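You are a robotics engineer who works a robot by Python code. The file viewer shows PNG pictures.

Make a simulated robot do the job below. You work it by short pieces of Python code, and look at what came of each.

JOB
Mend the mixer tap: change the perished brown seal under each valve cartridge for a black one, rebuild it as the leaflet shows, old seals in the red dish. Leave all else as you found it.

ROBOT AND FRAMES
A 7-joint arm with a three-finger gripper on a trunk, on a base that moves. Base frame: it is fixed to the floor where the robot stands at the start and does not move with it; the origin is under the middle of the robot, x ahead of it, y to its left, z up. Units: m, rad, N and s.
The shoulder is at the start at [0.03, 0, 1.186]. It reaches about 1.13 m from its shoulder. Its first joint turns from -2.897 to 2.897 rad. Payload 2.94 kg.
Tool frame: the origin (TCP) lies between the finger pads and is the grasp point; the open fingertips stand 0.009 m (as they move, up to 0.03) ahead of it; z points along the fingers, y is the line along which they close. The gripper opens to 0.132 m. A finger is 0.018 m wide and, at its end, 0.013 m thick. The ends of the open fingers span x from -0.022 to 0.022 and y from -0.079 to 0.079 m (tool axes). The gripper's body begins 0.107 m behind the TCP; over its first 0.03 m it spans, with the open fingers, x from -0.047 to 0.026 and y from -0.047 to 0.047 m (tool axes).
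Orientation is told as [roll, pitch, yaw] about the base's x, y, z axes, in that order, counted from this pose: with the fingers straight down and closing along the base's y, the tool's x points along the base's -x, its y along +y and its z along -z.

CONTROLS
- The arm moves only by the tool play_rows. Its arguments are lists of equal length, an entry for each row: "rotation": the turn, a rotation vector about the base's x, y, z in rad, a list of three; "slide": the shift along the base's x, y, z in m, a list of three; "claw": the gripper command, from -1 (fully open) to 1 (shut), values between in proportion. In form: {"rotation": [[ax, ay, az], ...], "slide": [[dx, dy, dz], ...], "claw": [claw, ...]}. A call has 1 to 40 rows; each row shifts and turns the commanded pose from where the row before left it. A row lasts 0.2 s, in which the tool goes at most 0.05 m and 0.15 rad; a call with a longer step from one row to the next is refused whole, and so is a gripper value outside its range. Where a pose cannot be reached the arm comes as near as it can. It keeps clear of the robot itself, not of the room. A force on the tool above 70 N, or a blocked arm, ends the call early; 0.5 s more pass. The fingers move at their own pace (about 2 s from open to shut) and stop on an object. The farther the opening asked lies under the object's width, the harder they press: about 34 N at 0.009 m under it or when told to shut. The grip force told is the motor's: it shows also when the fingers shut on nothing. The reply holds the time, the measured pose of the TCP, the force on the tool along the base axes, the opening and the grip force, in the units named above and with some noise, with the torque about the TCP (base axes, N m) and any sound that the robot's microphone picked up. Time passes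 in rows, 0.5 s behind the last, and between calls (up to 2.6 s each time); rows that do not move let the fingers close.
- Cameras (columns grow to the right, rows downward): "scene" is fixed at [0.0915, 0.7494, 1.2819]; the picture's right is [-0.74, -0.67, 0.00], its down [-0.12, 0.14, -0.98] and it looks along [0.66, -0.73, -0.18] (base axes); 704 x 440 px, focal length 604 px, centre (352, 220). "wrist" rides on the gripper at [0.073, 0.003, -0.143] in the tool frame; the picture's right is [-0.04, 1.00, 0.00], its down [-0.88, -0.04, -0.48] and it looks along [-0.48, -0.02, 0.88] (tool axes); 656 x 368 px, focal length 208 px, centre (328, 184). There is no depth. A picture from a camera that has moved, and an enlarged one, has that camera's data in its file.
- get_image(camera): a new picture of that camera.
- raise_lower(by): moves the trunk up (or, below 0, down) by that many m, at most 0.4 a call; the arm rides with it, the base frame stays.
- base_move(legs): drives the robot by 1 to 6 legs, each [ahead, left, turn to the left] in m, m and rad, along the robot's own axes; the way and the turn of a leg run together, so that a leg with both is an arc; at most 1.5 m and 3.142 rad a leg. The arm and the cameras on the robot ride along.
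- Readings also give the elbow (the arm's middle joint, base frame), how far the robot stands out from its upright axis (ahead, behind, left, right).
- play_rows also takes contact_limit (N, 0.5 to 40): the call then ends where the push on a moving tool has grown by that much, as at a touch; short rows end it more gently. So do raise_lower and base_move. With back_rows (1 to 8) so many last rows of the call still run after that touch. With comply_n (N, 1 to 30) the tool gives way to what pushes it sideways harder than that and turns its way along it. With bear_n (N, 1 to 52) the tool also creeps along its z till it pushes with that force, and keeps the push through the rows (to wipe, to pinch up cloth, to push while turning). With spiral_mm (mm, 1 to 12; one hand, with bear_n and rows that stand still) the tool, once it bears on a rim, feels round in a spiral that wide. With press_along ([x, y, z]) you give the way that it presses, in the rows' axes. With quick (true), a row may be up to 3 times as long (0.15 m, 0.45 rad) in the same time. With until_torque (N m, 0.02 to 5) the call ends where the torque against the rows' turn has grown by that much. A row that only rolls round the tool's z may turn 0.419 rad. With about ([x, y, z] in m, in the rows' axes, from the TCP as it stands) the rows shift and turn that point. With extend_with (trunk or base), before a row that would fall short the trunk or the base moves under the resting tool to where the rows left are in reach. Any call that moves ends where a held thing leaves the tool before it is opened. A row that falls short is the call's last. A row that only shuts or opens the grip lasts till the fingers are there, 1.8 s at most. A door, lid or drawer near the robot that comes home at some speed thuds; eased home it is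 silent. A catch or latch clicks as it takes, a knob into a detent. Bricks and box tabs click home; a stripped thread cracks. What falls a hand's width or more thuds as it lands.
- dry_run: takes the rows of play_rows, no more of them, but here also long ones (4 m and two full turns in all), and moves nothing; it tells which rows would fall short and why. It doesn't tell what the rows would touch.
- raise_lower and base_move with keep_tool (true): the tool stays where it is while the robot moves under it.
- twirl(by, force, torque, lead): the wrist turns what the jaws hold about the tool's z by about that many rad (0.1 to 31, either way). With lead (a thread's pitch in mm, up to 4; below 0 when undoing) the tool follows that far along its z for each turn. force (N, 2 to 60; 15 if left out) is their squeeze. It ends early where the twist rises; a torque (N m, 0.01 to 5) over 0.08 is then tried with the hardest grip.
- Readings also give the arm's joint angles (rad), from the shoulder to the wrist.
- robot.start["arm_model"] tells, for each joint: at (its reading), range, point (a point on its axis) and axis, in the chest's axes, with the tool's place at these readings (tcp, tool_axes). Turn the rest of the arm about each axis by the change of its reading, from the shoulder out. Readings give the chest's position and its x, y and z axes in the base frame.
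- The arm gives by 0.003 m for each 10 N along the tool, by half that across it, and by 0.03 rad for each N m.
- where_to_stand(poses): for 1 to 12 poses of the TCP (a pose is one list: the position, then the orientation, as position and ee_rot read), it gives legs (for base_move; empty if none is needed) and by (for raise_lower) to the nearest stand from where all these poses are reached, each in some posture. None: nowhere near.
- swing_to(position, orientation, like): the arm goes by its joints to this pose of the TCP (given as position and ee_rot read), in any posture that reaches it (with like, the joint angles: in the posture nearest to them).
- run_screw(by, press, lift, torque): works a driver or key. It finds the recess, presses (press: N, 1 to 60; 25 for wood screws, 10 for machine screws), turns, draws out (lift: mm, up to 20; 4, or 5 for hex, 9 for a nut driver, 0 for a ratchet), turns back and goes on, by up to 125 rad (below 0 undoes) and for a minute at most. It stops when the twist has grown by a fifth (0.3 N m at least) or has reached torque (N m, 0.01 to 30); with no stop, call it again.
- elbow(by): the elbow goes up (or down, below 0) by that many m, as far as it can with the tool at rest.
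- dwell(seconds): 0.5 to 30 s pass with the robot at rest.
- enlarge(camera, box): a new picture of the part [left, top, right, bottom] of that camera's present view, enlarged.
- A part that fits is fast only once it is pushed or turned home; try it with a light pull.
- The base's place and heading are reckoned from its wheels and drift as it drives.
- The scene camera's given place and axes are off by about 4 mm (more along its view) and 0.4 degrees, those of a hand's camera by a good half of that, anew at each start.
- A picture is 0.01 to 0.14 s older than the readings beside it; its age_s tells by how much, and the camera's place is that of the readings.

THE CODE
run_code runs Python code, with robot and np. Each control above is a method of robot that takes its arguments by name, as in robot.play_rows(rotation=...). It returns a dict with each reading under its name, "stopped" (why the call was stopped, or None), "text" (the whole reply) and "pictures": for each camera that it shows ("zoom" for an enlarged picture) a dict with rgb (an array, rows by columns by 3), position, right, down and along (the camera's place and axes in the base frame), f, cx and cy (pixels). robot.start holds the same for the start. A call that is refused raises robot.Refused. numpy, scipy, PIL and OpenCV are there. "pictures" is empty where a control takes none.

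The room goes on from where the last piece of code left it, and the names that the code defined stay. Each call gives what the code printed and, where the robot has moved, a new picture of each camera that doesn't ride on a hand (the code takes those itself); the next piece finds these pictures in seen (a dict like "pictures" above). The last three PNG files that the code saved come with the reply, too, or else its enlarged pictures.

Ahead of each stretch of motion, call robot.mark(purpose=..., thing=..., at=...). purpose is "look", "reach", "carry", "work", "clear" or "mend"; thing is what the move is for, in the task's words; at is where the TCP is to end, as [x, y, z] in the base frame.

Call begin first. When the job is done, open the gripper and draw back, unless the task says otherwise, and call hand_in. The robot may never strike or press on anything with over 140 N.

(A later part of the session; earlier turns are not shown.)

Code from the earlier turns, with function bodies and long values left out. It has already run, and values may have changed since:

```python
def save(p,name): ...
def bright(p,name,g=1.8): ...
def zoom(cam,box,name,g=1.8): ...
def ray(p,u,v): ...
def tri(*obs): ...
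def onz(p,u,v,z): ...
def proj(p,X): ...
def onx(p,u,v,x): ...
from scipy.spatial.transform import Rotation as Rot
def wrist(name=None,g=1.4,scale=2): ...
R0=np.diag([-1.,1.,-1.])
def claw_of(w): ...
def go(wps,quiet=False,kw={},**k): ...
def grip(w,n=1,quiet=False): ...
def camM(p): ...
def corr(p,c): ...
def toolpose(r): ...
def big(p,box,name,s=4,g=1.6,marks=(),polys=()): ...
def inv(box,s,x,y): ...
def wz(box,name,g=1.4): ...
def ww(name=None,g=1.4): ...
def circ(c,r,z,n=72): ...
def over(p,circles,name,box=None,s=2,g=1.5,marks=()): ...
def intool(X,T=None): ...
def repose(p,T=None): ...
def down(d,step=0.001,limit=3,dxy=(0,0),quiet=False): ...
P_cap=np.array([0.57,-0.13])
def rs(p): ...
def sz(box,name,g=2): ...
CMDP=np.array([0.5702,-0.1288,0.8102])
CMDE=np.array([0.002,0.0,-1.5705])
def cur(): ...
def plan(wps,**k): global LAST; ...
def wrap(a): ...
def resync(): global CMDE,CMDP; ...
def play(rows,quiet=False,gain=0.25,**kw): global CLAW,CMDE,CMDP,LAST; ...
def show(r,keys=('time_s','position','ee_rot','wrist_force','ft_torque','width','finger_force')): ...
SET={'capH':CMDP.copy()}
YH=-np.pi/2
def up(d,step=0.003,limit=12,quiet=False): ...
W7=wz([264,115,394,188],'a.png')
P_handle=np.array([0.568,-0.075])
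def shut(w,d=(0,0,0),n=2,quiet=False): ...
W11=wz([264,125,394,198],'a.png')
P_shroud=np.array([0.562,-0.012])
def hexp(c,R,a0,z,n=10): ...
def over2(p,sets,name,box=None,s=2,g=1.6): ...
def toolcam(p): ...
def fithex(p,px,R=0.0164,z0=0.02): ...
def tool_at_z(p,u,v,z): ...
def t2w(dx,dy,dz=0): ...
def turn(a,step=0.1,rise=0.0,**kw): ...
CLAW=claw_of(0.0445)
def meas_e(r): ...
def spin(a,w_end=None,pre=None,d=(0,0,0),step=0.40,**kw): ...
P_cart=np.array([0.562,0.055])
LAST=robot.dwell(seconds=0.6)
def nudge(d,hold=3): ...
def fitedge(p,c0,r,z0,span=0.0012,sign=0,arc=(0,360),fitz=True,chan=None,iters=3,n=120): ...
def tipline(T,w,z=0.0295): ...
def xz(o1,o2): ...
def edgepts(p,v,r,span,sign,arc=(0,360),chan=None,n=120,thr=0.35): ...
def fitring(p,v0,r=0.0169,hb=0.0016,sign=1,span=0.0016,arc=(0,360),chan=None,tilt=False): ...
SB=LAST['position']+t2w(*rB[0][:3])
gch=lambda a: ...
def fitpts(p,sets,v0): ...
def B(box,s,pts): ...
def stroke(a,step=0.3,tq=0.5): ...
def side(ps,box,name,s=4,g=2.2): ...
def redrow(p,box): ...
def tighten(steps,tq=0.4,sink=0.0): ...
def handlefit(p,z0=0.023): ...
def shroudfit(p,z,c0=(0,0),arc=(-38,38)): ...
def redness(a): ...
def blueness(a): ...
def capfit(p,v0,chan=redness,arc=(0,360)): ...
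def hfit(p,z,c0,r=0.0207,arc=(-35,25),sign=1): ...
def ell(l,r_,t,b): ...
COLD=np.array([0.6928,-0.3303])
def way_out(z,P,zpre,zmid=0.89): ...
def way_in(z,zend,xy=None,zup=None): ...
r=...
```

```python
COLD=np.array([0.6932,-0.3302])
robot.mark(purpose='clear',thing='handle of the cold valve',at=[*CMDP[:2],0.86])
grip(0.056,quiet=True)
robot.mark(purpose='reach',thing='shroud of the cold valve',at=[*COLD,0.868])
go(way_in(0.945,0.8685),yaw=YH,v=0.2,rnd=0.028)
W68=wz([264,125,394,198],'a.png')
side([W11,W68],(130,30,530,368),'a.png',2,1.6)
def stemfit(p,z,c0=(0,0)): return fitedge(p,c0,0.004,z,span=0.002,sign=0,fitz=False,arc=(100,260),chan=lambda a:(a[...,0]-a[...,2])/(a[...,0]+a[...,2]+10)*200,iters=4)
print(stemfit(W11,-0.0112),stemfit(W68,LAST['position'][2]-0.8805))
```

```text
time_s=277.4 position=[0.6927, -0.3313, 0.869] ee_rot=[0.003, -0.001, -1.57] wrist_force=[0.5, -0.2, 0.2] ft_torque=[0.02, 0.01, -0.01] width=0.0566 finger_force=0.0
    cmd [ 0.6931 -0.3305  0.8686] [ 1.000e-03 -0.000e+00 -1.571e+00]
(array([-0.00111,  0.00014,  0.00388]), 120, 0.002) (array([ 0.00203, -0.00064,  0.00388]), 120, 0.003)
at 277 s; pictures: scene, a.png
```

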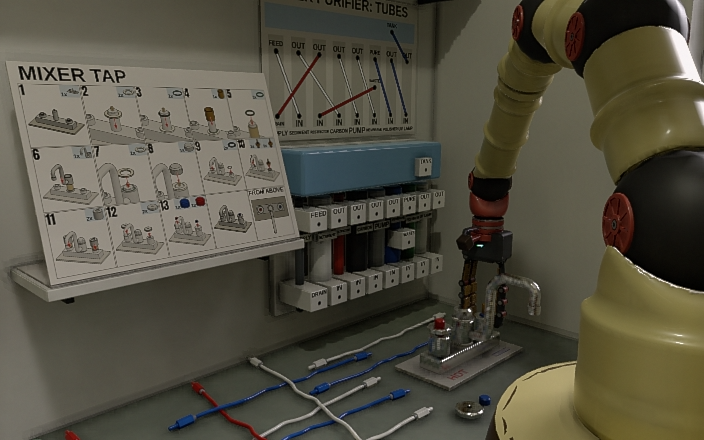

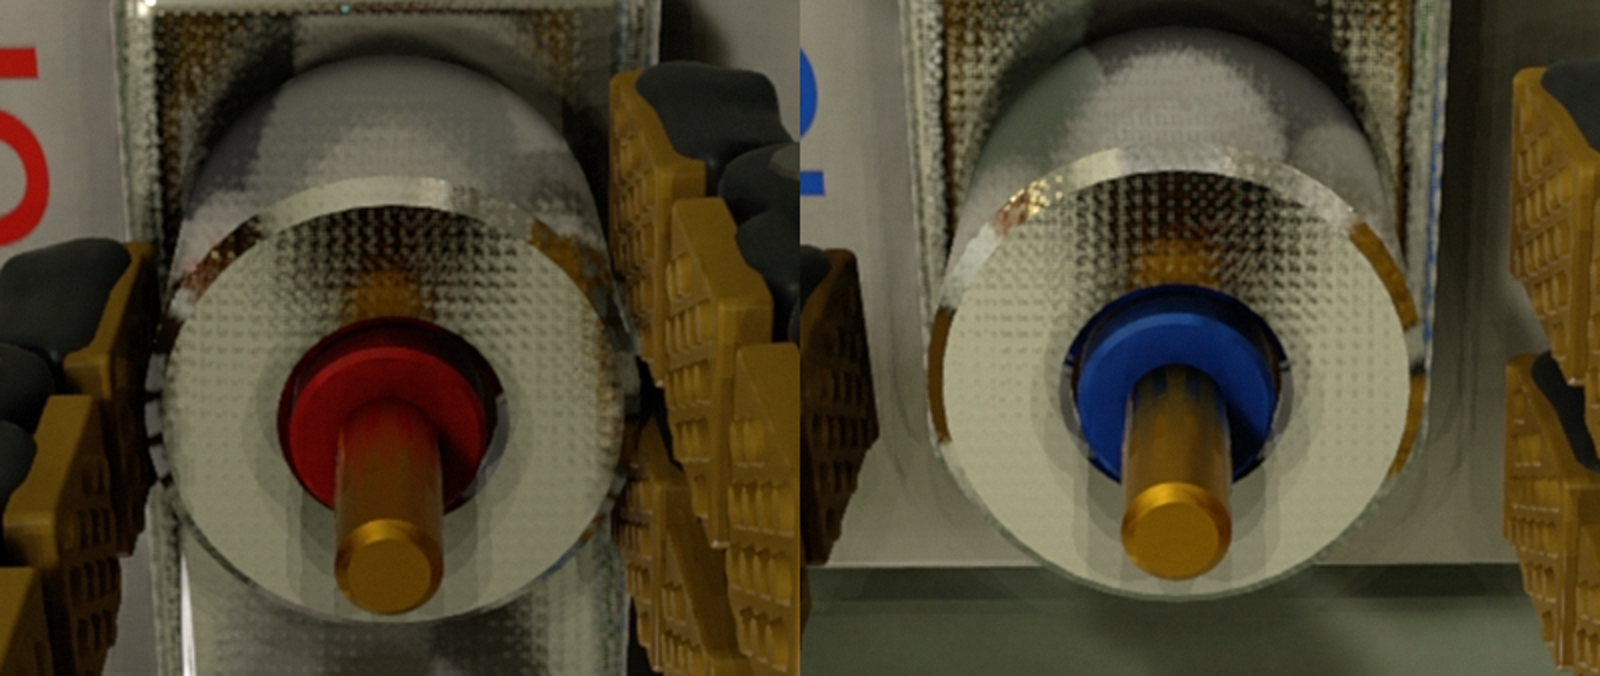

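```python
shut(0.034,t2w(0.0017,-0.0008,0.0))
W69=wz([264,125,394,198],'a.png'); print(stemfit(W69,LAST['position'][2]-0.8805))
robot.mark(purpose='work',thing='shroud of the cold valve (draw off)',at=[*COLD,0.90])
r=up(0.025,step=0.005,limit=15)
S70=sz([455,290,510,340],'b.png')
if not r['stopped'] and r['width']>0.039:
    robot.mark(purpose='carry',thing='shroud of the cold valve',at=[*P_shroud,0.829])
    go(way_out(0.968,P_shroud,0.836,zmid=0.90),yaw=YH,v=0.2,rnd=0.025)
    r=down(0.014,step=0.0012,limit=3)
    SET['shroudC']=CMDP.copy(); W71=wz([264,125,394,198],'c.png')
```

```text
time_s=279.1 position=[0.6926, -0.3298, 0.8688] ee_rot=[-0.002, 0.002, -1.57] wrist_force=[-1.1, -0.5, 0.1] ft_torque=[-0.02, 0.02, 0.0] width=0.0401 finger_force=19.1
    ['mean force: [-1.81, -0.08, 0.31]']
    cmd [ 0.6923 -0.3288  0.8686] [ 1.000e-03 -0.000e+00 -1.571e+00]
(array([-0.00036, -0.00025,  0.00389]), 120, 0.003)
time_s=280.5 position=[0.6938, -0.3289, 0.8946] ee_rot=[-0.002, 0.002, -1.57] wrist_force=[-0.9, 1.0, -0.2] ft_torque=[0.01, 0.05, -0.02] width=0.0401 finger_force=19.7
    cmd [ 0.6927 -0.3288  0.8939] [ 0.    0.   -1.57]
time_s=284.0 position=[0.561, -0.0094, 0.8357] ee_rot=[-0.002, 0.002, -1.571] wrist_force=[0.5, 0.0, -0.8] ft_torque=[0.0, -0.01, 0.03] width=0.0401 finger_force=19.9
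    cmd [ 0.5618 -0.0114  0.8359] [-0.     0.    -1.571]
time_s=286.2 position=[0.5621, -0.0122, 0.8285] ee_rot=[-0.002, 0.002, -1.57] wrist_force=[0.2, 0.0, -0.4] ft_torque=[-0.01, -0.01, 0.02] width=0.0401 finger_force=19.9
    ["stopped in row 9: the force on the tool changed by as much as was asked; the commanded pose now lies on the row's line, as far along as the tool got"]
    cmd [ 0.5618 -0.0114  0.8285] [-0.000e+00  1.000e-03 -1.571e+00]
at 286 s; pictures: scene, a.png, b.png, c.png
```

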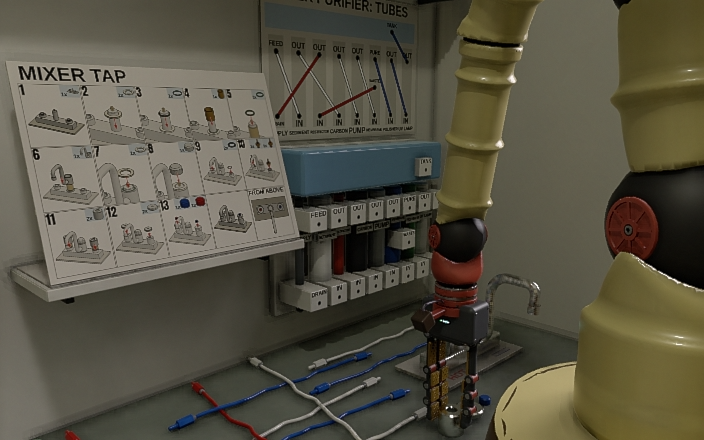

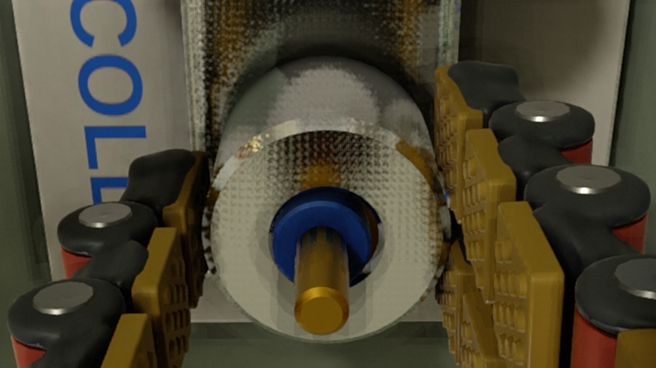

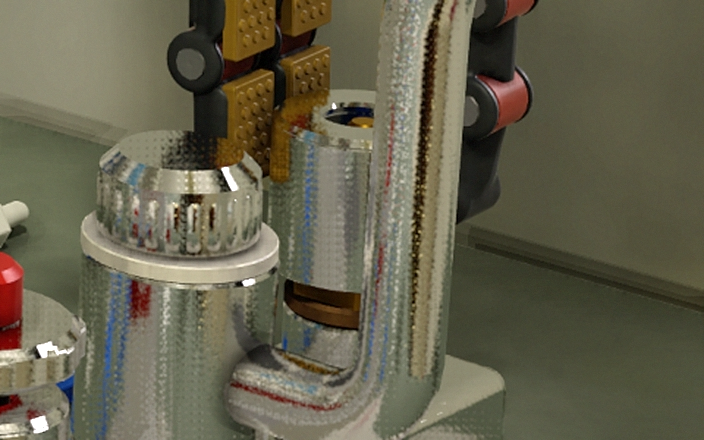

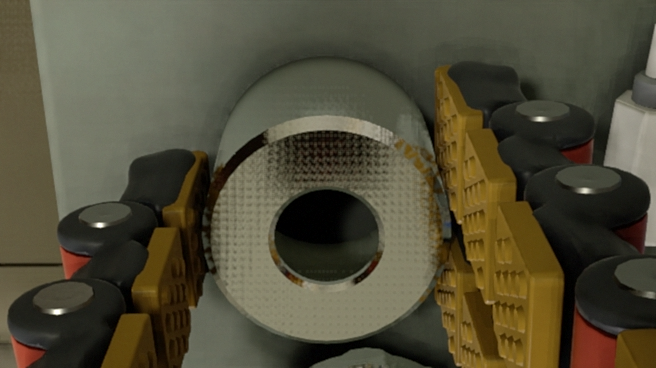

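```python
COLD=np.array([0.6928,-0.3299])
robot.mark(purpose='clear',thing='shroud of the cold valve',at=[*CMDP[:2],0.87])
grip(0.054,quiet=True)
robot.mark(purpose='reach',thing='cold valve cartridge',at=[*COLD,0.872])
rows=plan(way_in(0.945,0.897),yaw=np.radians(-182),yaw_span=(0.17,0.88),w=0.041,w_span=(0.17,0.5),v=0.2,rnd=0.025)
print(robot.dry_run(**rows)['text']); play(rows); print(LAST['joint angles'])
W72=wz([274,115,384,177],'a.png')
over2(W72,[hexp(COLD,0.0165,np.radians(118),0.8525),circ(COLD,0.003,0.8815)],'a.png',box=(150,10,510,368),s=3,g=1.7)
```

```text
every row is in reach
time_s=291.6 position=[0.6922, -0.3309, 0.8997] ee_rot=[-0.001, -0.002, 3.102] wrist_force=[0.6, 0.7, 0.1] ft_torque=[0.01, -0.02, -0.03] width=0.0406 finger_force=0.1
    cmd [ 0.6926 -0.3302  0.8977] [-0.    -0.    -3.178]
[1.072, 0.656, 0.483, 1.168, -0.002, 0.829, 2.363]
at 292 s; pictures: scene, a.png
```

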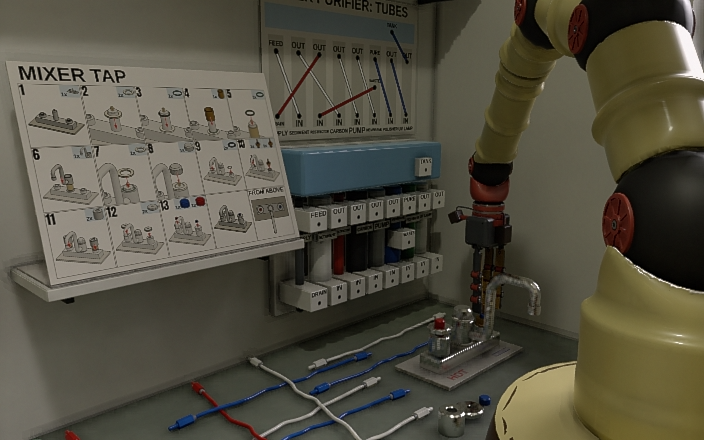

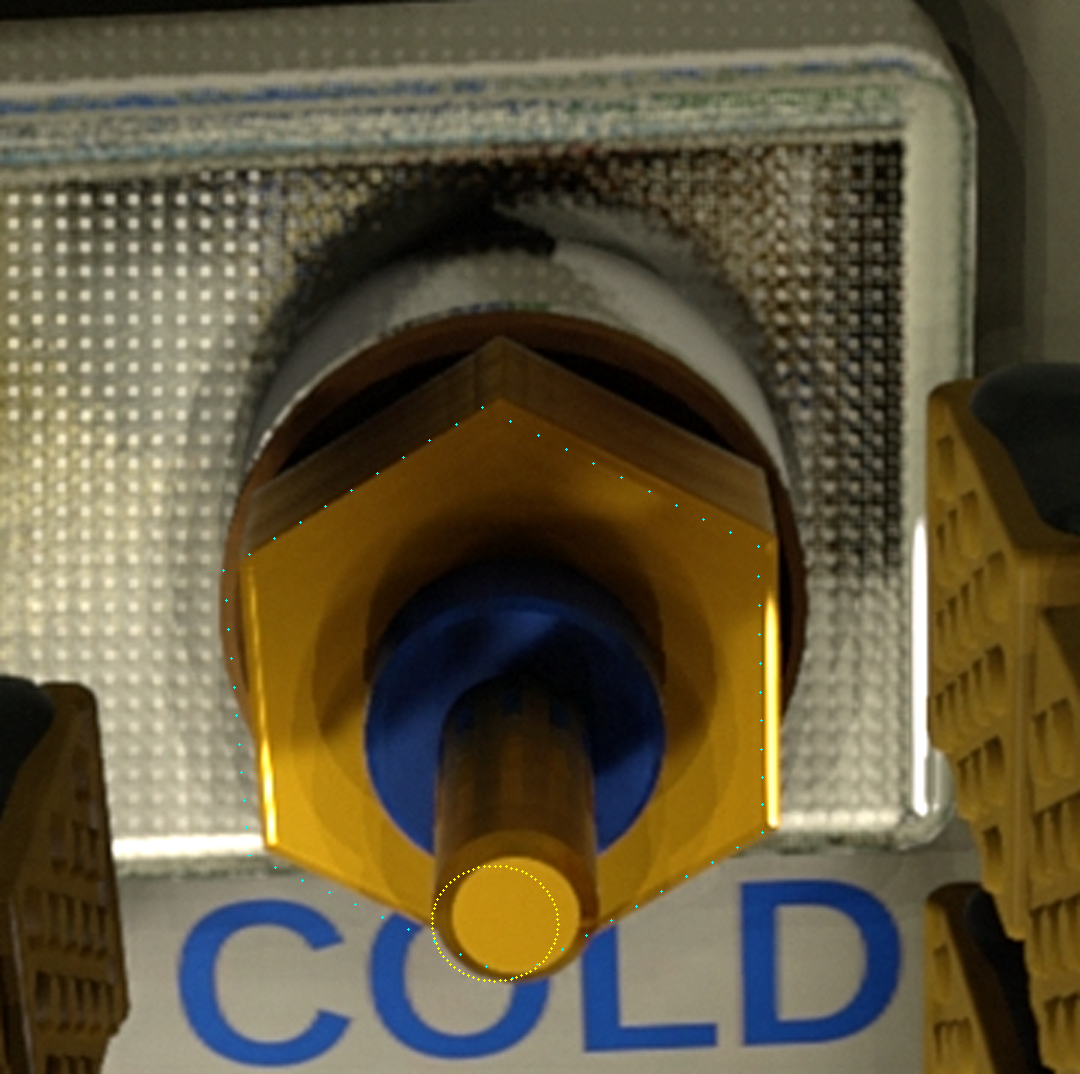

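```python
v,e=fithex(W72,[np.array(u) for u in B((150,10),3,[(501,400),(777,540),(779,829),(267,847),(240,559)])],z0=0.047); print(v,e)
d=np.array(LAST['position'])+t2w(v[0],v[1]); print(d)
go([[*(0.5*d[:2]+0.5*(CMDP+t2w(v[0],v[1]))[:2]),0.8722]],yaw=np.radians(-182),w=0.039,v=0.06)
W73=wz([274,125,384,187],'a.png'); big(W73,(130,30,530,368),'a.png',3,1.7)
```

```text
[ 0.0015 -0.      0.0459  0.0019] 0.95
[ 0.69369882 -0.33095937  0.899697  ]
time_s=293.1 position=[0.695, -0.3313, 0.8709] ee_rot=[0.004, 0.0, 3.106] wrist_force=[0.0, 0.6, -0.4] ft_torque=[0.0, -0.02, -0.02] width=0.0392 finger_force=0.0
    cmd [ 0.6942 -0.3308  0.8719] [ 1.000e-03  0.000e+00 -3.177e+00]
at 293 s; pictures: scene, a.png
```

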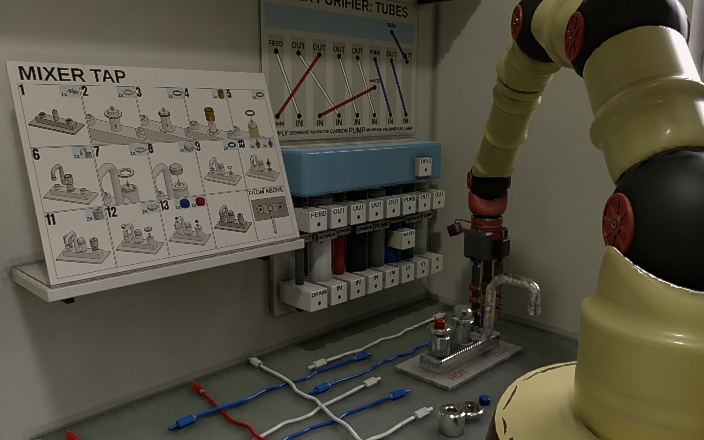

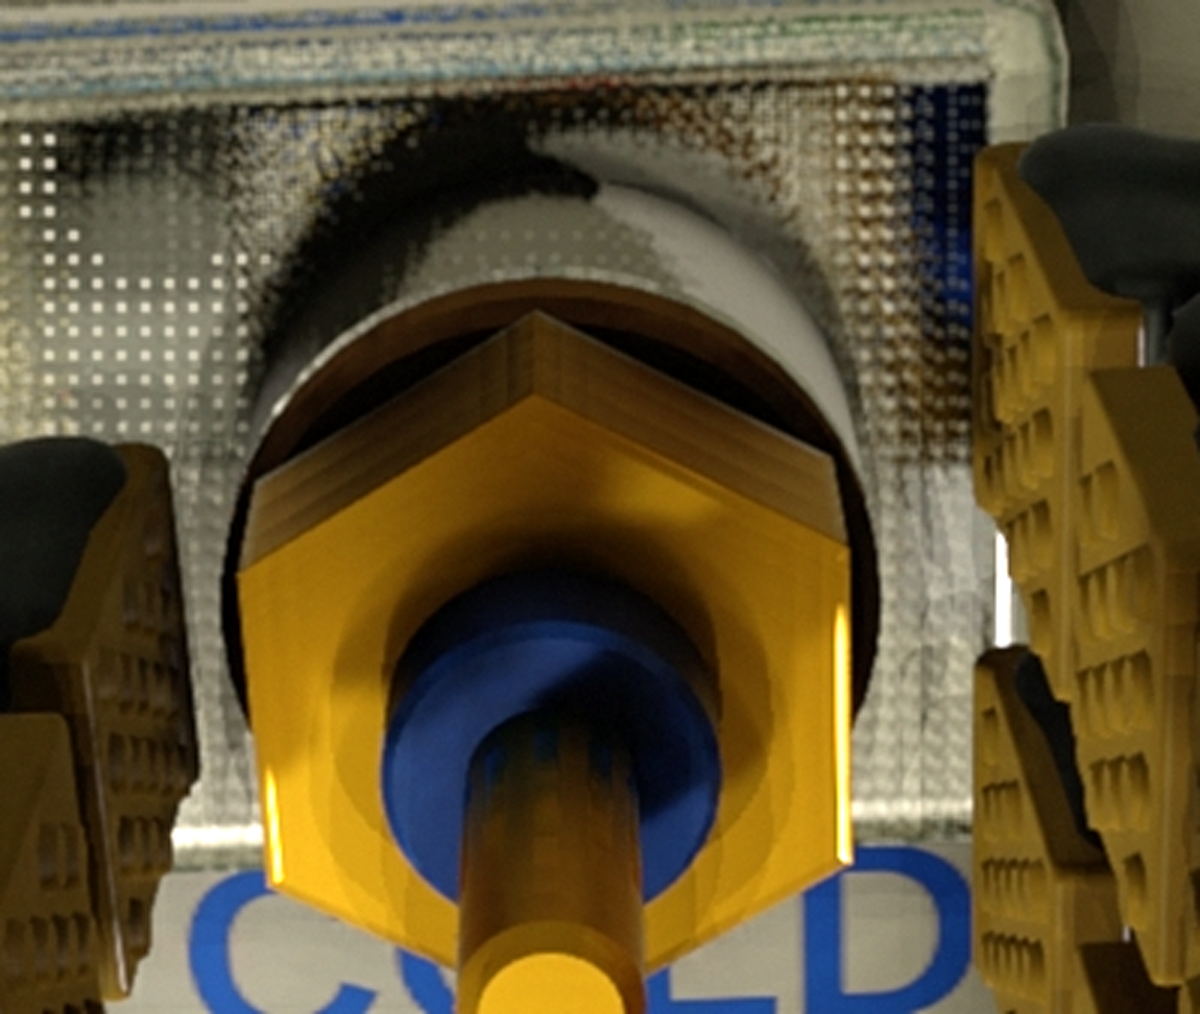

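```python
v,e=fithex(W73,[np.array(u) for u in B((130,30),3,[(536,394),(850,547),(853,864),(269,887),(237,573)])]); print(v,e)
shut(0.018,t2w(v[0]*0.8,v[1]*0.8,min(0,v[2]-0.0196)))
robot.mark(purpose='work',thing='cold valve cartridge (unscrew)',at=[*COLD,0.877])
def loosen(steps,tq=1.2,rise=0.00125):
    z=-(Rot.from_euler('xyz',CMDE).as_matrix()@R0)[:,2]; n=len(steps)
    return play(dict(rotation=[(z*s).tolist() for s in steps]+[[0,0,0]],slide=[[0,0,0]]*n+[[0,0,rise]],claw=[CLAW]*(n+1)),gain=0,until_torque=tq)
st=[0.05,0.05,0.1,0.2,0.3]; rest=5*np.pi/3-sum(st)-0.2; st+= [rest/11]*11+[0.2]
r=loosen(st)
print(LAST['joint angles'])
W74=wz([274,125,384,187],'a.png')
S74=sz([455,290,510,340],'b.png')
```

```text
[-0.0006 -0.0012  0.0168 -0.0016] 0.48
time_s=294.2 position=[0.6943, -0.3303, 0.8729] ee_rot=[0.003, -0.002, 3.106] wrist_force=[1.3, 1.0, -0.7] ft_torque=[0.02, 0.07, -0.05] width=0.0287 finger_force=32.7
    ['mean force: [0.98, 0.69, 0.15]']
    cmd [ 0.6937 -0.3298  0.8747] [ 1.000e-03  0.000e+00 -3.177e+00]
time_s=298.0 position=[0.6932, -0.331, 0.8734] ee_rot=[0.002, -0.003, 2.06] wrist_force=[-2.6, -3.3, -2.7] ft_torque=[0.01, -0.03, -0.02] width=0.0287 finger_force=33.1
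    cmd [ 0.6937 -0.3298  0.8759] [1.000e-03 1.000e-03 2.059e+00]
[1.07, 0.695, 0.49, 1.154, -0.002, 0.801, -2.875]
at 298 s; pictures: scene, a.png, b.png
```

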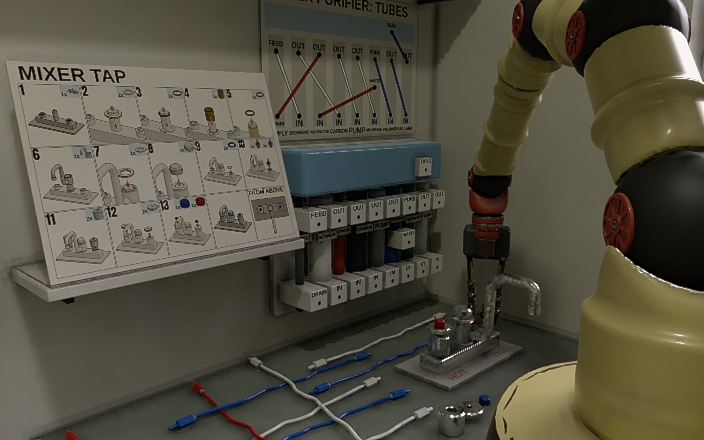

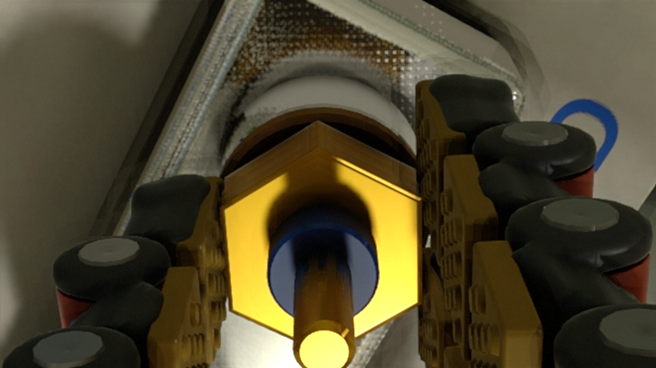

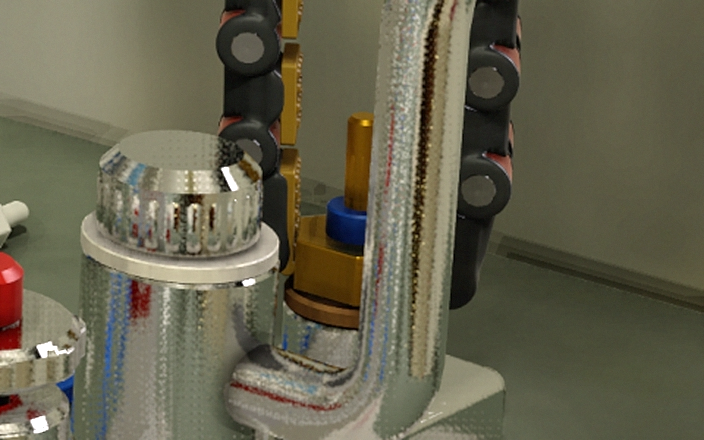

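```python
full=[0.2]+[(5*np.pi/3-0.4)/12]*12+[0.2]
def back(a,d=(0,0,0)):
    # open, wind back; the small centring shift rides on the opening row
    z=-(Rot.from_euler('xyz',CMDE).as_matrix()@R0)[:,2]
    n=int(np.ceil(abs(a)/0.4))+1; wts=np.ones(n); wts[0]=wts[-1]=0.5; wts/=wts.sum(); c=claw_of(0.040)
    return play(dict(rotation=[[0,0,0]]+[(z*a*x).tolist() for x in wts]+[[0,0,0]],slide=[[0,0,0]]*(n+1)+[[float(x) for x in d]],claw=[c]*(n+2)),gain=0)
back(-5*np.pi/3,d=(-0.0002,-0.0004,-0.0008)); grip(0.021,quiet=True); r=loosen(full,rise=0.001)
if not r['stopped']:
    back(-5*np.pi/3); grip(0.021,quiet=True); r=loosen(full,rise=0.001)
if not r['stopped']:
    back(-4*np.pi/3); grip(0.021,quiet=True)
    a=np.pi/2-CMDE[2]; print(a); r=loosen([0.2]+[(a-0.4)/9]*9+[0.2],rise=0.001)
W75=wz([274,125,384,187],'a.png')
S75=sz([455,290,510,340],'b.png')
```

```text
time_s=303.4 position=[0.6936, -0.3311, 0.8734] ee_rot=[-0.001, 0.001, 3.108] wrist_force=[-0.5, -0.1, -1.0] ft_torque=[0.03, 0.01, 0.0] width=0.0401 finger_force=0.0
    cmd [ 0.6935 -0.3302  0.8751] [ 1.000e-03 -0.000e+00 -3.177e+00]
time_s=308.1 position=[0.693, -0.3306, 0.8763] ee_rot=[0.006, 0.002, 2.058] wrist_force=[0.7, -1.0, 0.6] ft_torque=[-0.06, -0.04, -0.05] width=0.0287 finger_force=26.8
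    cmd [ 0.6938 -0.33    0.876 ] [0.   0.   2.06]
time_s=312.3 position=[0.6938, -0.3297, 0.8754] ee_rot=[0.003, -0.004, 3.1] wrist_force=[-0.9, 0.1, 0.4] ft_torque=[-0.02, 0.0, 0.01] width=0.0403 finger_force=0.1
    cmd [ 0.6938 -0.33    0.876 ] [ 1.000e-03 -0.000e+00 -3.176e+00]
time_s=317.0 position=[0.6934, -0.3306, 0.8768] ee_rot=[0.005, 0.005, 2.059] wrist_force=[-4.3, -2.3, 0.0] ft_torque=[-0.03, -0.08, -0.03] width=0.0287 finger_force=26.2
    cmd [ 0.6937 -0.33    0.8768] [2.000e-03 1.000e-03 2.058e+00]
time_s=321.3 position=[0.6953, -0.3321, 0.8766] ee_rot=[-0.006, -0.001, -2.136] wrist_force=[0.0, -0.5, -0.4] ft_torque=[0.0, -0.03, 0.0] width=0.0399 finger_force=0.0
    cmd [ 0.6937 -0.33    0.8768] [-0.000e+00 -2.000e-03 -2.131e+00]
3.701431027022416
time_s=325.6 position=[0.6932, -0.3303, 0.8772] ee_rot=[0.005, 0.0, 1.573] wrist_force=[-3.1, -0.3, -0.3] ft_torque=[0.0, 0.04, -0.03] width=0.0287 finger_force=27.0
    cmd [ 0.6937 -0.33    0.8778] [1.000e-03 1.000e-03 1.571e+00]
at 326 s; pictures: scene, a.png, b.png
```

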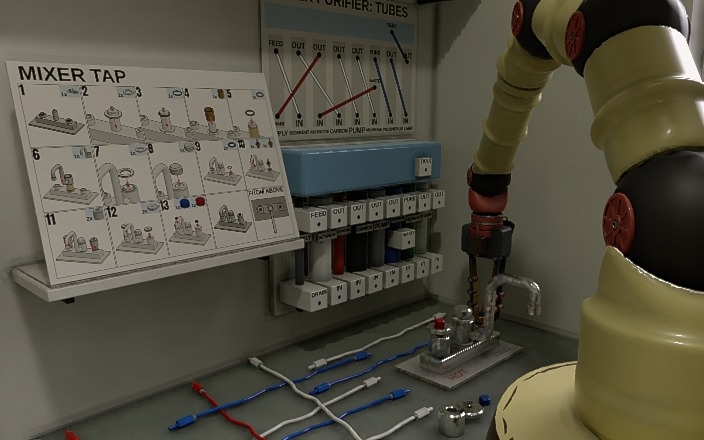

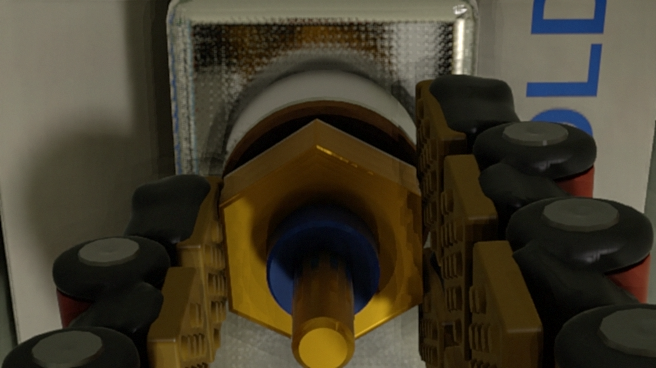

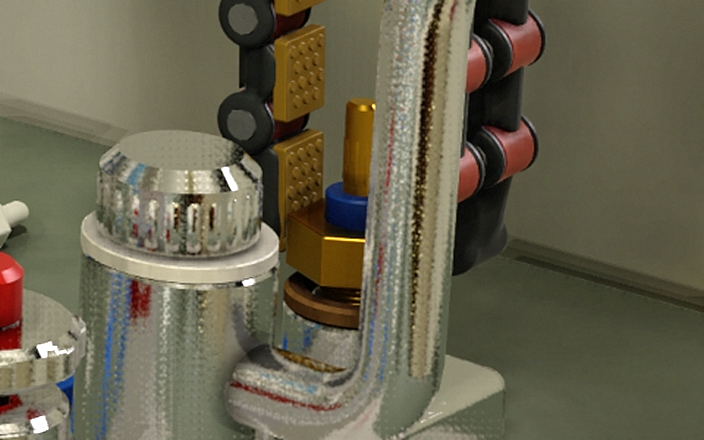

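```python
robot.mark(purpose='carry',thing='cold valve cartridge',at=[*P_cart,0.831])
n=9
r=play(dict(rotation=[[0,0,0]]*n,slide=[[-0.0006,0,0.001],[0,0,0.0015],[0,0,0.002]]+[[0,0,0.004]]*(n-3),claw=[CLAW]*n),contact_limit=8)
W76=wz([274,115,384,177],'a.png'); S76=sz([455,290,510,340],'b.png')
if not r['stopped']:
    go(way_out(0.962,P_cart,0.838,zmid=0.90),yaw=np.pi/2,v=0.2,rnd=0.025)
    r=down(0.014,step=0.001,limit=3)
    SET['cartC']=CMDP.copy(); W77=wz([274,125,384,187],'c.png')
```

```text
time_s=327.9 position=[0.6935, -0.3325, 0.9059] ee_rot=[-0.001, 0.0, 1.575] wrist_force=[0.5, -0.9, 0.0] ft_torque=[-0.01, 0.02, -0.02] width=0.0287 finger_force=26.7
    cmd [ 0.6932 -0.3306  0.9062] [1.000e-03 1.000e-03 1.572e+00]
time_s=331.9 position=[0.5602, 0.0553, 0.8379] ee_rot=[0.004, 0.0, 1.572] wrist_force=[0.0, -1.3, -1.9] ft_torque=[-0.03, -0.03, 0.03] width=0.0287 finger_force=26.1
    cmd [0.5616 0.0551 0.838 ] [1.000e-03 0.000e+00 1.571e+00]
time_s=334.5 position=[0.5617, 0.0554, 0.8295] ee_rot=[0.004, 0.002, 1.574] wrist_force=[0.0, 0.1, -0.9] ft_torque=[-0.01, -0.01, -0.01] width=0.0287 finger_force=26.3
    ["stopped in row 10: the force on the tool changed by as much as was asked; the commanded pose now lies on the row's line, as far along as the tool got"]
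    cmd [0.5616 0.0551 0.8295] [ 1.000e-03 -0.000e+00  1.571e+00]
at 334 s; pictures: scene, a.png, b.png, c.png
```

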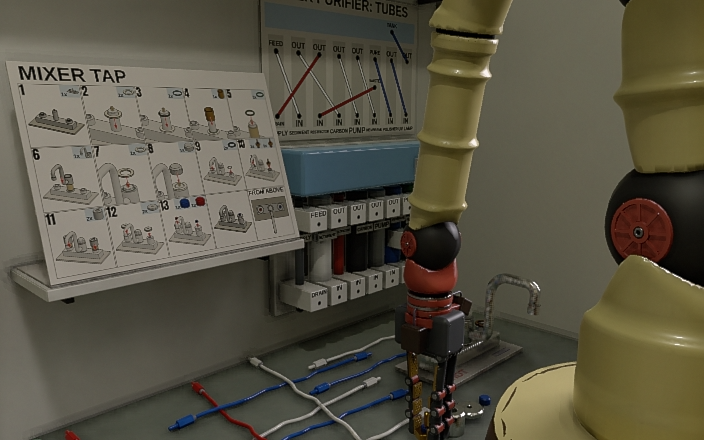

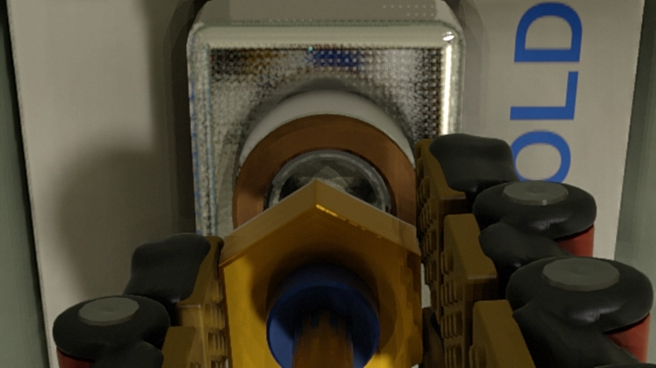

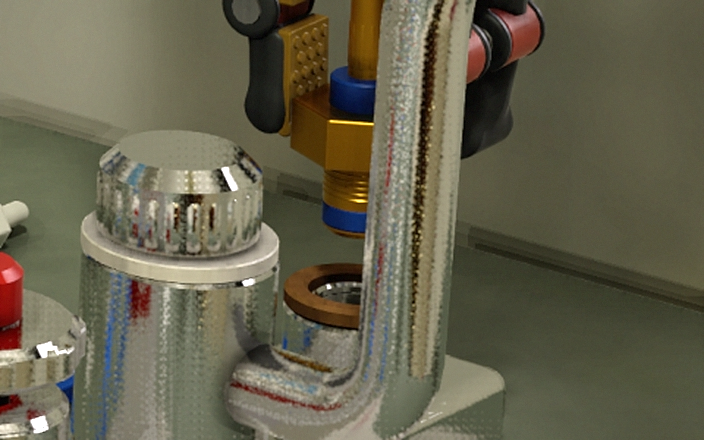

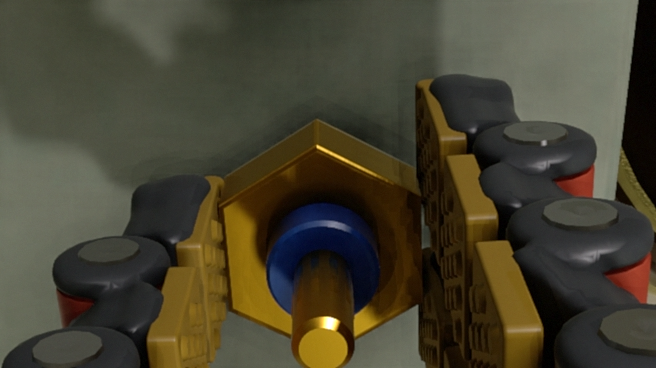

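```python
COLD=np.array([0.6932,-0.3305])
robot.mark(purpose='clear',thing='cold valve cartridge',at=[*CMDP[:2],0.89])
grip(0.044,quiet=True)
robot.mark(purpose='reach',thing='brown seal of the cold valve',at=[*COLD,0.866])
go(way_in(0.945,0.867,zup=0.915),yaw=np.pi/2,v=0.2,rnd=0.025)
W78=wz([274,125,384,187],'a.png')
fl=fitedge(W78,[0,0],0.0104,0.029,span=0.0022,sign=-1,iters=4); print('lip',fl)
print('ring',fitring(W78,fl[0]+[0,0,0.0008],arc=(60,300)))
big(W78,(150,40,500,368),'a.png',3,2.0)
S78=sz([455,290,510,340],'b.png')
```

```text
time_s=339.0 position=[0.6941, -0.3317, 0.8681] ee_rot=[0.005, -0.001, 1.571] wrist_force=[0.9, 0.6, -0.7] ft_torque=[-0.02, -0.01, -0.01] width=0.044 finger_force=0.1
    cmd [ 0.6934 -0.3308  0.8673] [ 1.000e-03 -0.000e+00  1.571e+00]
lip (array([-0.00094,  0.00087,  0.03109]), 120, 0.06)
ring (array([-0.00086,  0.00083,  0.03108,  0.     ,  0.     ]), 80, 0.038)
at 339 s; pictures: scene, a.png, b.png
```

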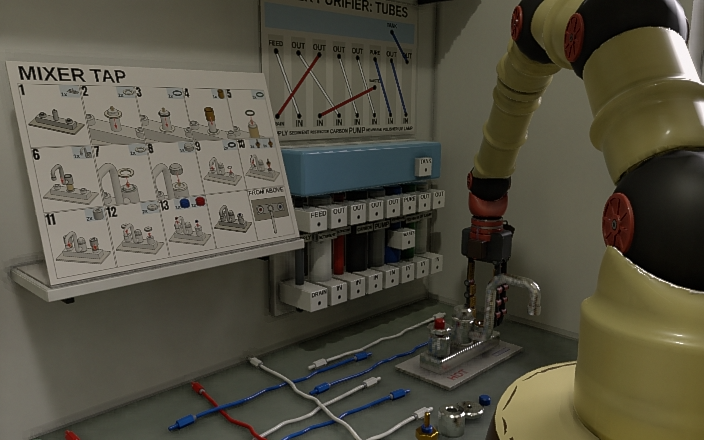

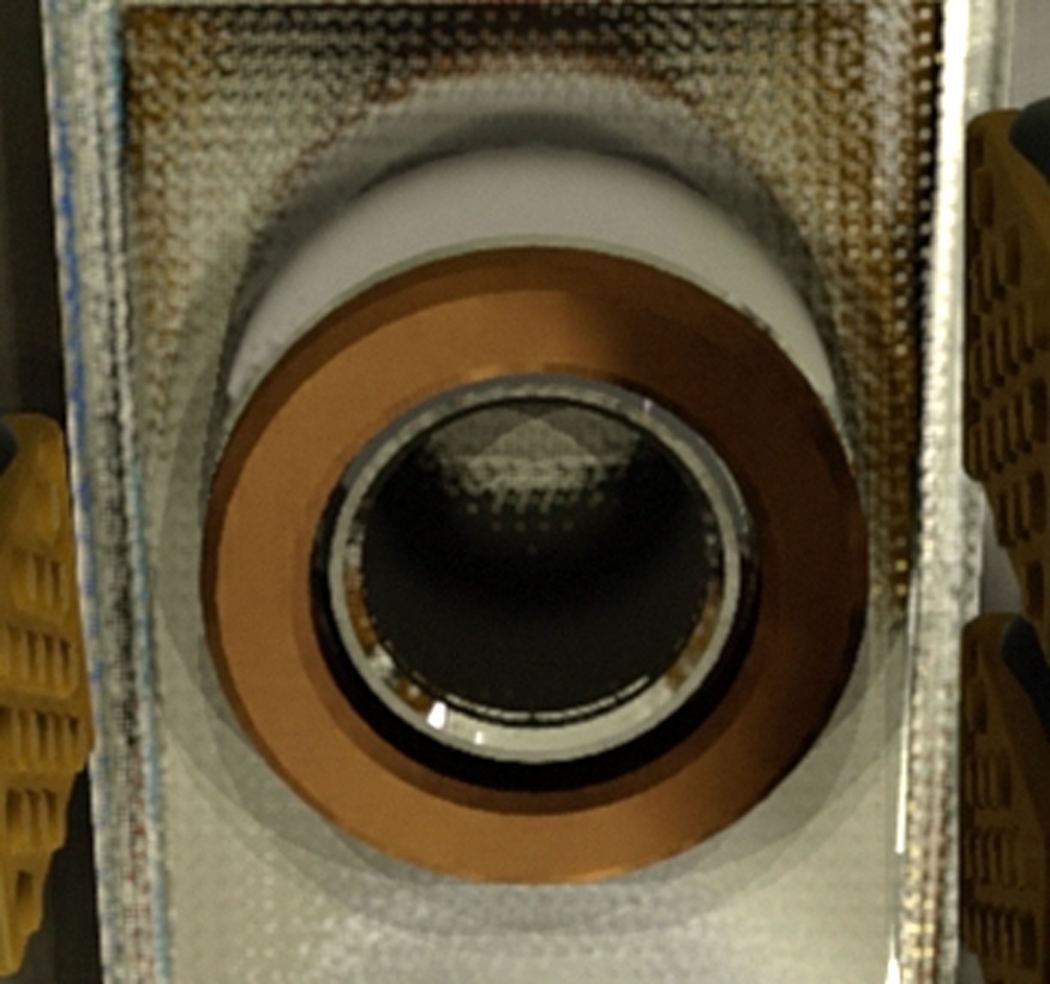

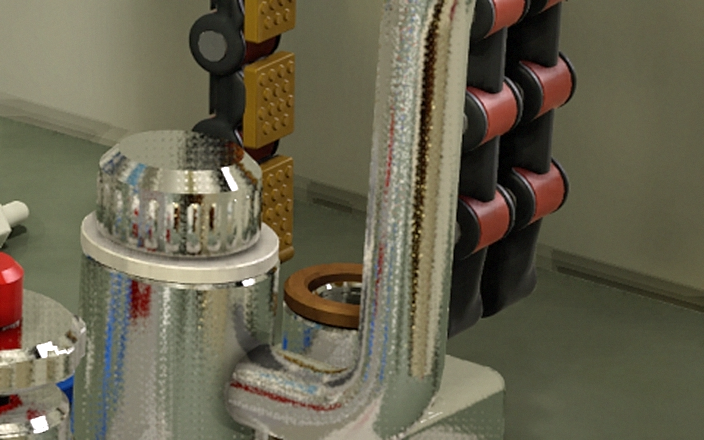

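```python
go([CMDP+t2w(-0.0007,0.0005,0.003)],yaw=np.pi/2,w=0.0385,v=0.02)
W79=wz([274,125,384,187],'a.png')
fl=fitedge(W79,[0,0],0.0104,0.0275,span=0.0018,sign=-1,iters=4); print('lip',fl)
fr=fitring(W79,fl[0]+[0,0,0.0004],arc=(60,300)); print('ring',fr)
dz=fr[0][2]-0.0277
if abs(dz)<0.0025 and np.abs(fr[0][:2]).max()<0.0022:
    shut(0.027,t2w(fr[0][0]*0.6,(fr[0][1]-0.0004)*0.6,dz*0.8))
    W80=wz([274,125,384,187],'a.png')
    print('lip',fitedge(W80,[0,0],0.0104,0.0275,span=0.0018,sign=-1,iters=4))
```

```text
time_s=339.9 position=[0.6934, -0.3294, 0.8661] ee_rot=[-0.001, 0.007, 1.577] wrist_force=[0.5, 0.0, 0.6] ft_torque=[-0.01, 0.01, 0.01] width=0.0377 finger_force=0.1
    cmd [ 0.693  -0.3299  0.8647] [-0.     0.002  1.572]
lip (array([0.00015, 0.00149, 0.02727]), 120, 0.054)
ring (array([0.00023, 0.00147, 0.02727, 0.     , 0.     ]), 78, 0.041)
time_s=341.2 position=[0.6929, -0.331, 0.8627] ee_rot=[0.001, 0.007, 1.577] wrist_force=[0.2, -0.1, -0.2] ft_torque=[0.01, 0.01, 0.03] width=0.0322 finger_force=15.6
    ['mean force: [-0.13, -0.07, 0.14]']
    cmd [ 0.6924 -0.3301  0.8651] [-0.     0.002  1.572]
lip (array([0.0011 , 0.00058, 0.02472]), 119, 0.116)
at 341 s; pictures: scene, a.png
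```

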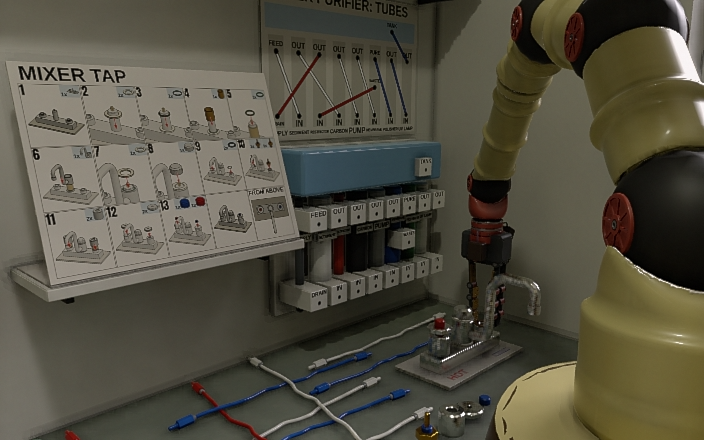

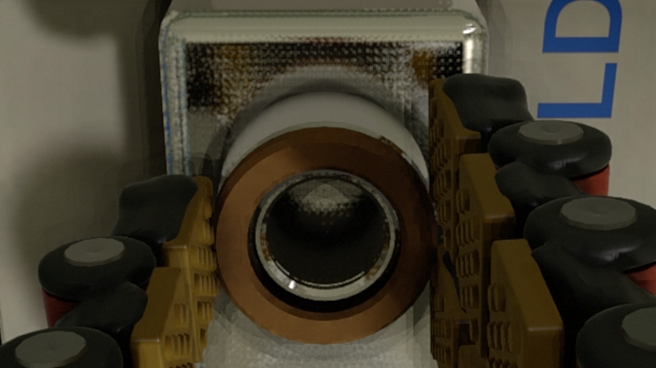

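```python
robot.mark(purpose='carry',thing='brown seal of the cold valve',at=[0.834,0.5155,0.824])
n=7
r=play(dict(rotation=[[0,0,0]]*n,slide=[[0,0,0.001]]*3+[[0,0,0.003]]*4,claw=[CLAW]*n),contact_limit=5)
W81=wz([274,125,384,187],'a.png'); S81=sz([455,290,510,340],'b.png')
print(fitring(W81,[0,0.0005,0.026],sign=0,arc=[(-60,60),(120,240)],tilt=True))
```

```text
time_s=343.1 position=[0.691, -0.3287, 0.8803] ee_rot=[0.001, 0.007, 1.577] wrist_force=[-0.4, -0.5, -0.1] ft_torque=[0.0, 0.03, -0.01] width=0.0322 finger_force=15.7
    cmd [ 0.692  -0.3297  0.8801] [0.    0.003 1.574]
(array([-0.00038,  0.00026,  0.02737, -0.0194 , -0.01677]), 80, 0.047)
at 343 s; pictures: scene, a.png, b.png
```

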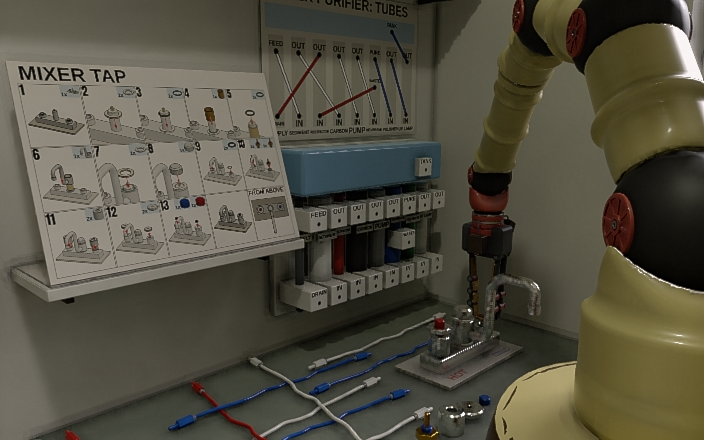

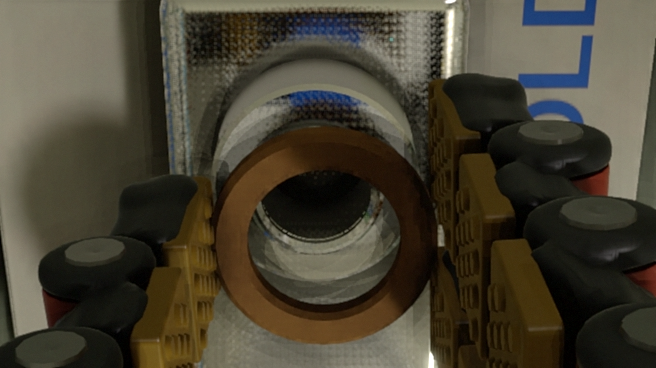

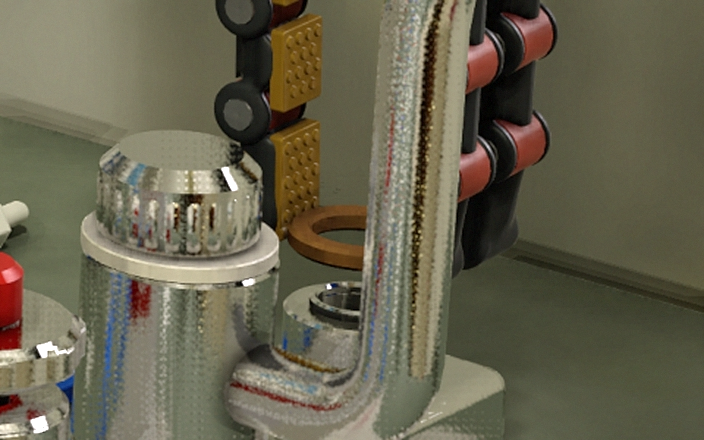

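```python
c=SET['dish']
rows=plan([[*CMDP[:2],0.947],[0.714,-0.255,0.947],[0.73,0.15,0.955],[0.775,0.475,0.935],[*c[:2],0.885],[*c[:2],0.832]],yaw=0.0,yaw_span=(0.2,0.85),v=0.24,wv=0.72,rnd=0.035)
print(len(rows['claw']),robot.dry_run(**rows)['text']); play(rows)
W82=wz([258,105,398,215],'a.png',1.3); big(W82,(110,20,550,368),'a.png',2,1.8)
```

```text
24 every row is in reach
time_s=349.0 position=[0.8342, 0.5147, 0.8361] ee_rot=[-0.001, -0.003, -0.004] wrist_force=[0.1, 0.2, 0.3] ft_torque=[0.01, 0.02, 0.01] width=0.0322 finger_force=15.6
    cmd [0.834  0.5153 0.833 ] [-0.    -0.001 -0.001]
at 349 s; pictures: scene, a.png
```

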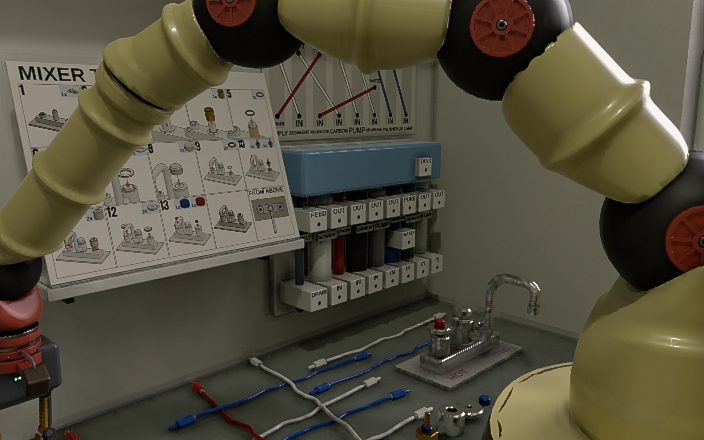

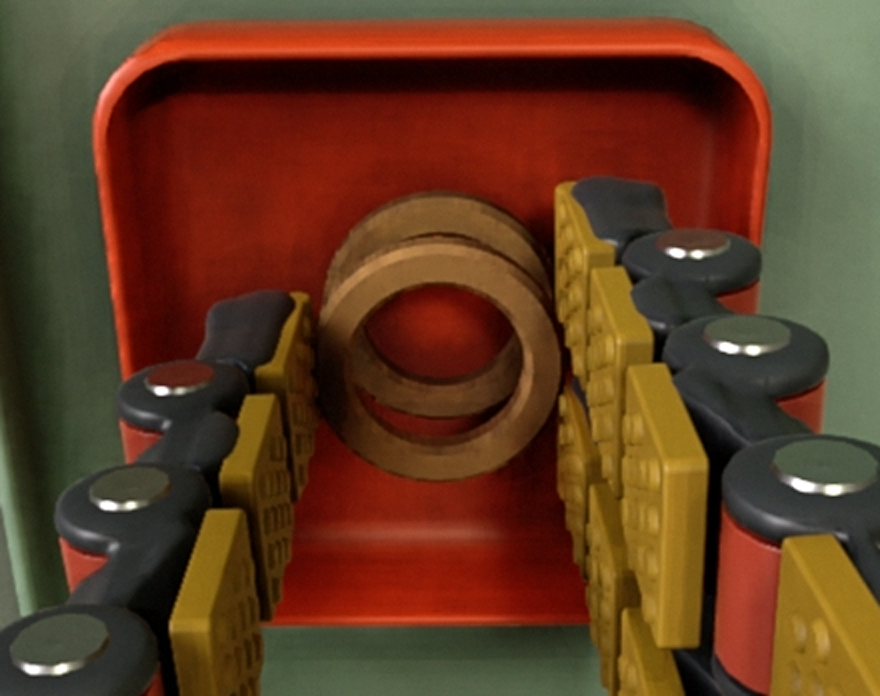

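```python
r=down(0.018,step=0.0012,limit=2.5,dxy=(-0.001,0))
if r['stopped']:
    robot.mark(purpose='clear',thing='brown seal in the red dish',at=[*CMDP[:2],0.86])
    grip(0.039,quiet=True)
    W83=wz([258,105,398,215],'b.png',1.3)
    robot.mark(purpose='reach',thing='second black seal',at=[*SB[:2],0.814])
    go([[*CMDP[:2],0.875],[*SB[:2],0.88],[*SB[:2],0.824]],yaw=0.0,w=0.046,w_span=(0.25,0.6),v=0.2,rnd=0.03)
    W84=wz([274,124,384,186],'a.png',1.3); W84f=ww('c.png',1.2)
    rB=fitring(W84,[0,0,0.038],span=0.003); print(rB)
```

```text
time_s=351.3 position=[0.832, 0.5153, 0.822] ee_rot=[-0.001, -0.003, -0.004] wrist_force=[-0.6, -0.8, 2.5] ft_torque=[-0.01, 0.01, 0.03] width=0.0322 finger_force=15.3
    ["stopped in row 9: the force on the tool changed by as much as was asked; the commanded pose now lies on the row's line, as far along as the tool got"]
    cmd [0.833  0.5153 0.822 ] [-0.    -0.001 -0.001]
time_s=355.2 position=[0.6274, 0.7733, 0.8253] ee_rot=[-0.005, -0.001, -0.004] wrist_force=[-0.9, 0.5, 0.4] ft_torque=[-0.02, 0.0, 0.02] width=0.046 finger_force=0.0
    cmd [0.6284 0.7733 0.8243] [-0.001 -0.    -0.001]
(array([-0.0009 ,  0.00115,  0.0398 ,  0.     ,  0.     ]), 118, 0.036)
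at 355 s; pictures: scene, b.png, a.png, c.png
```

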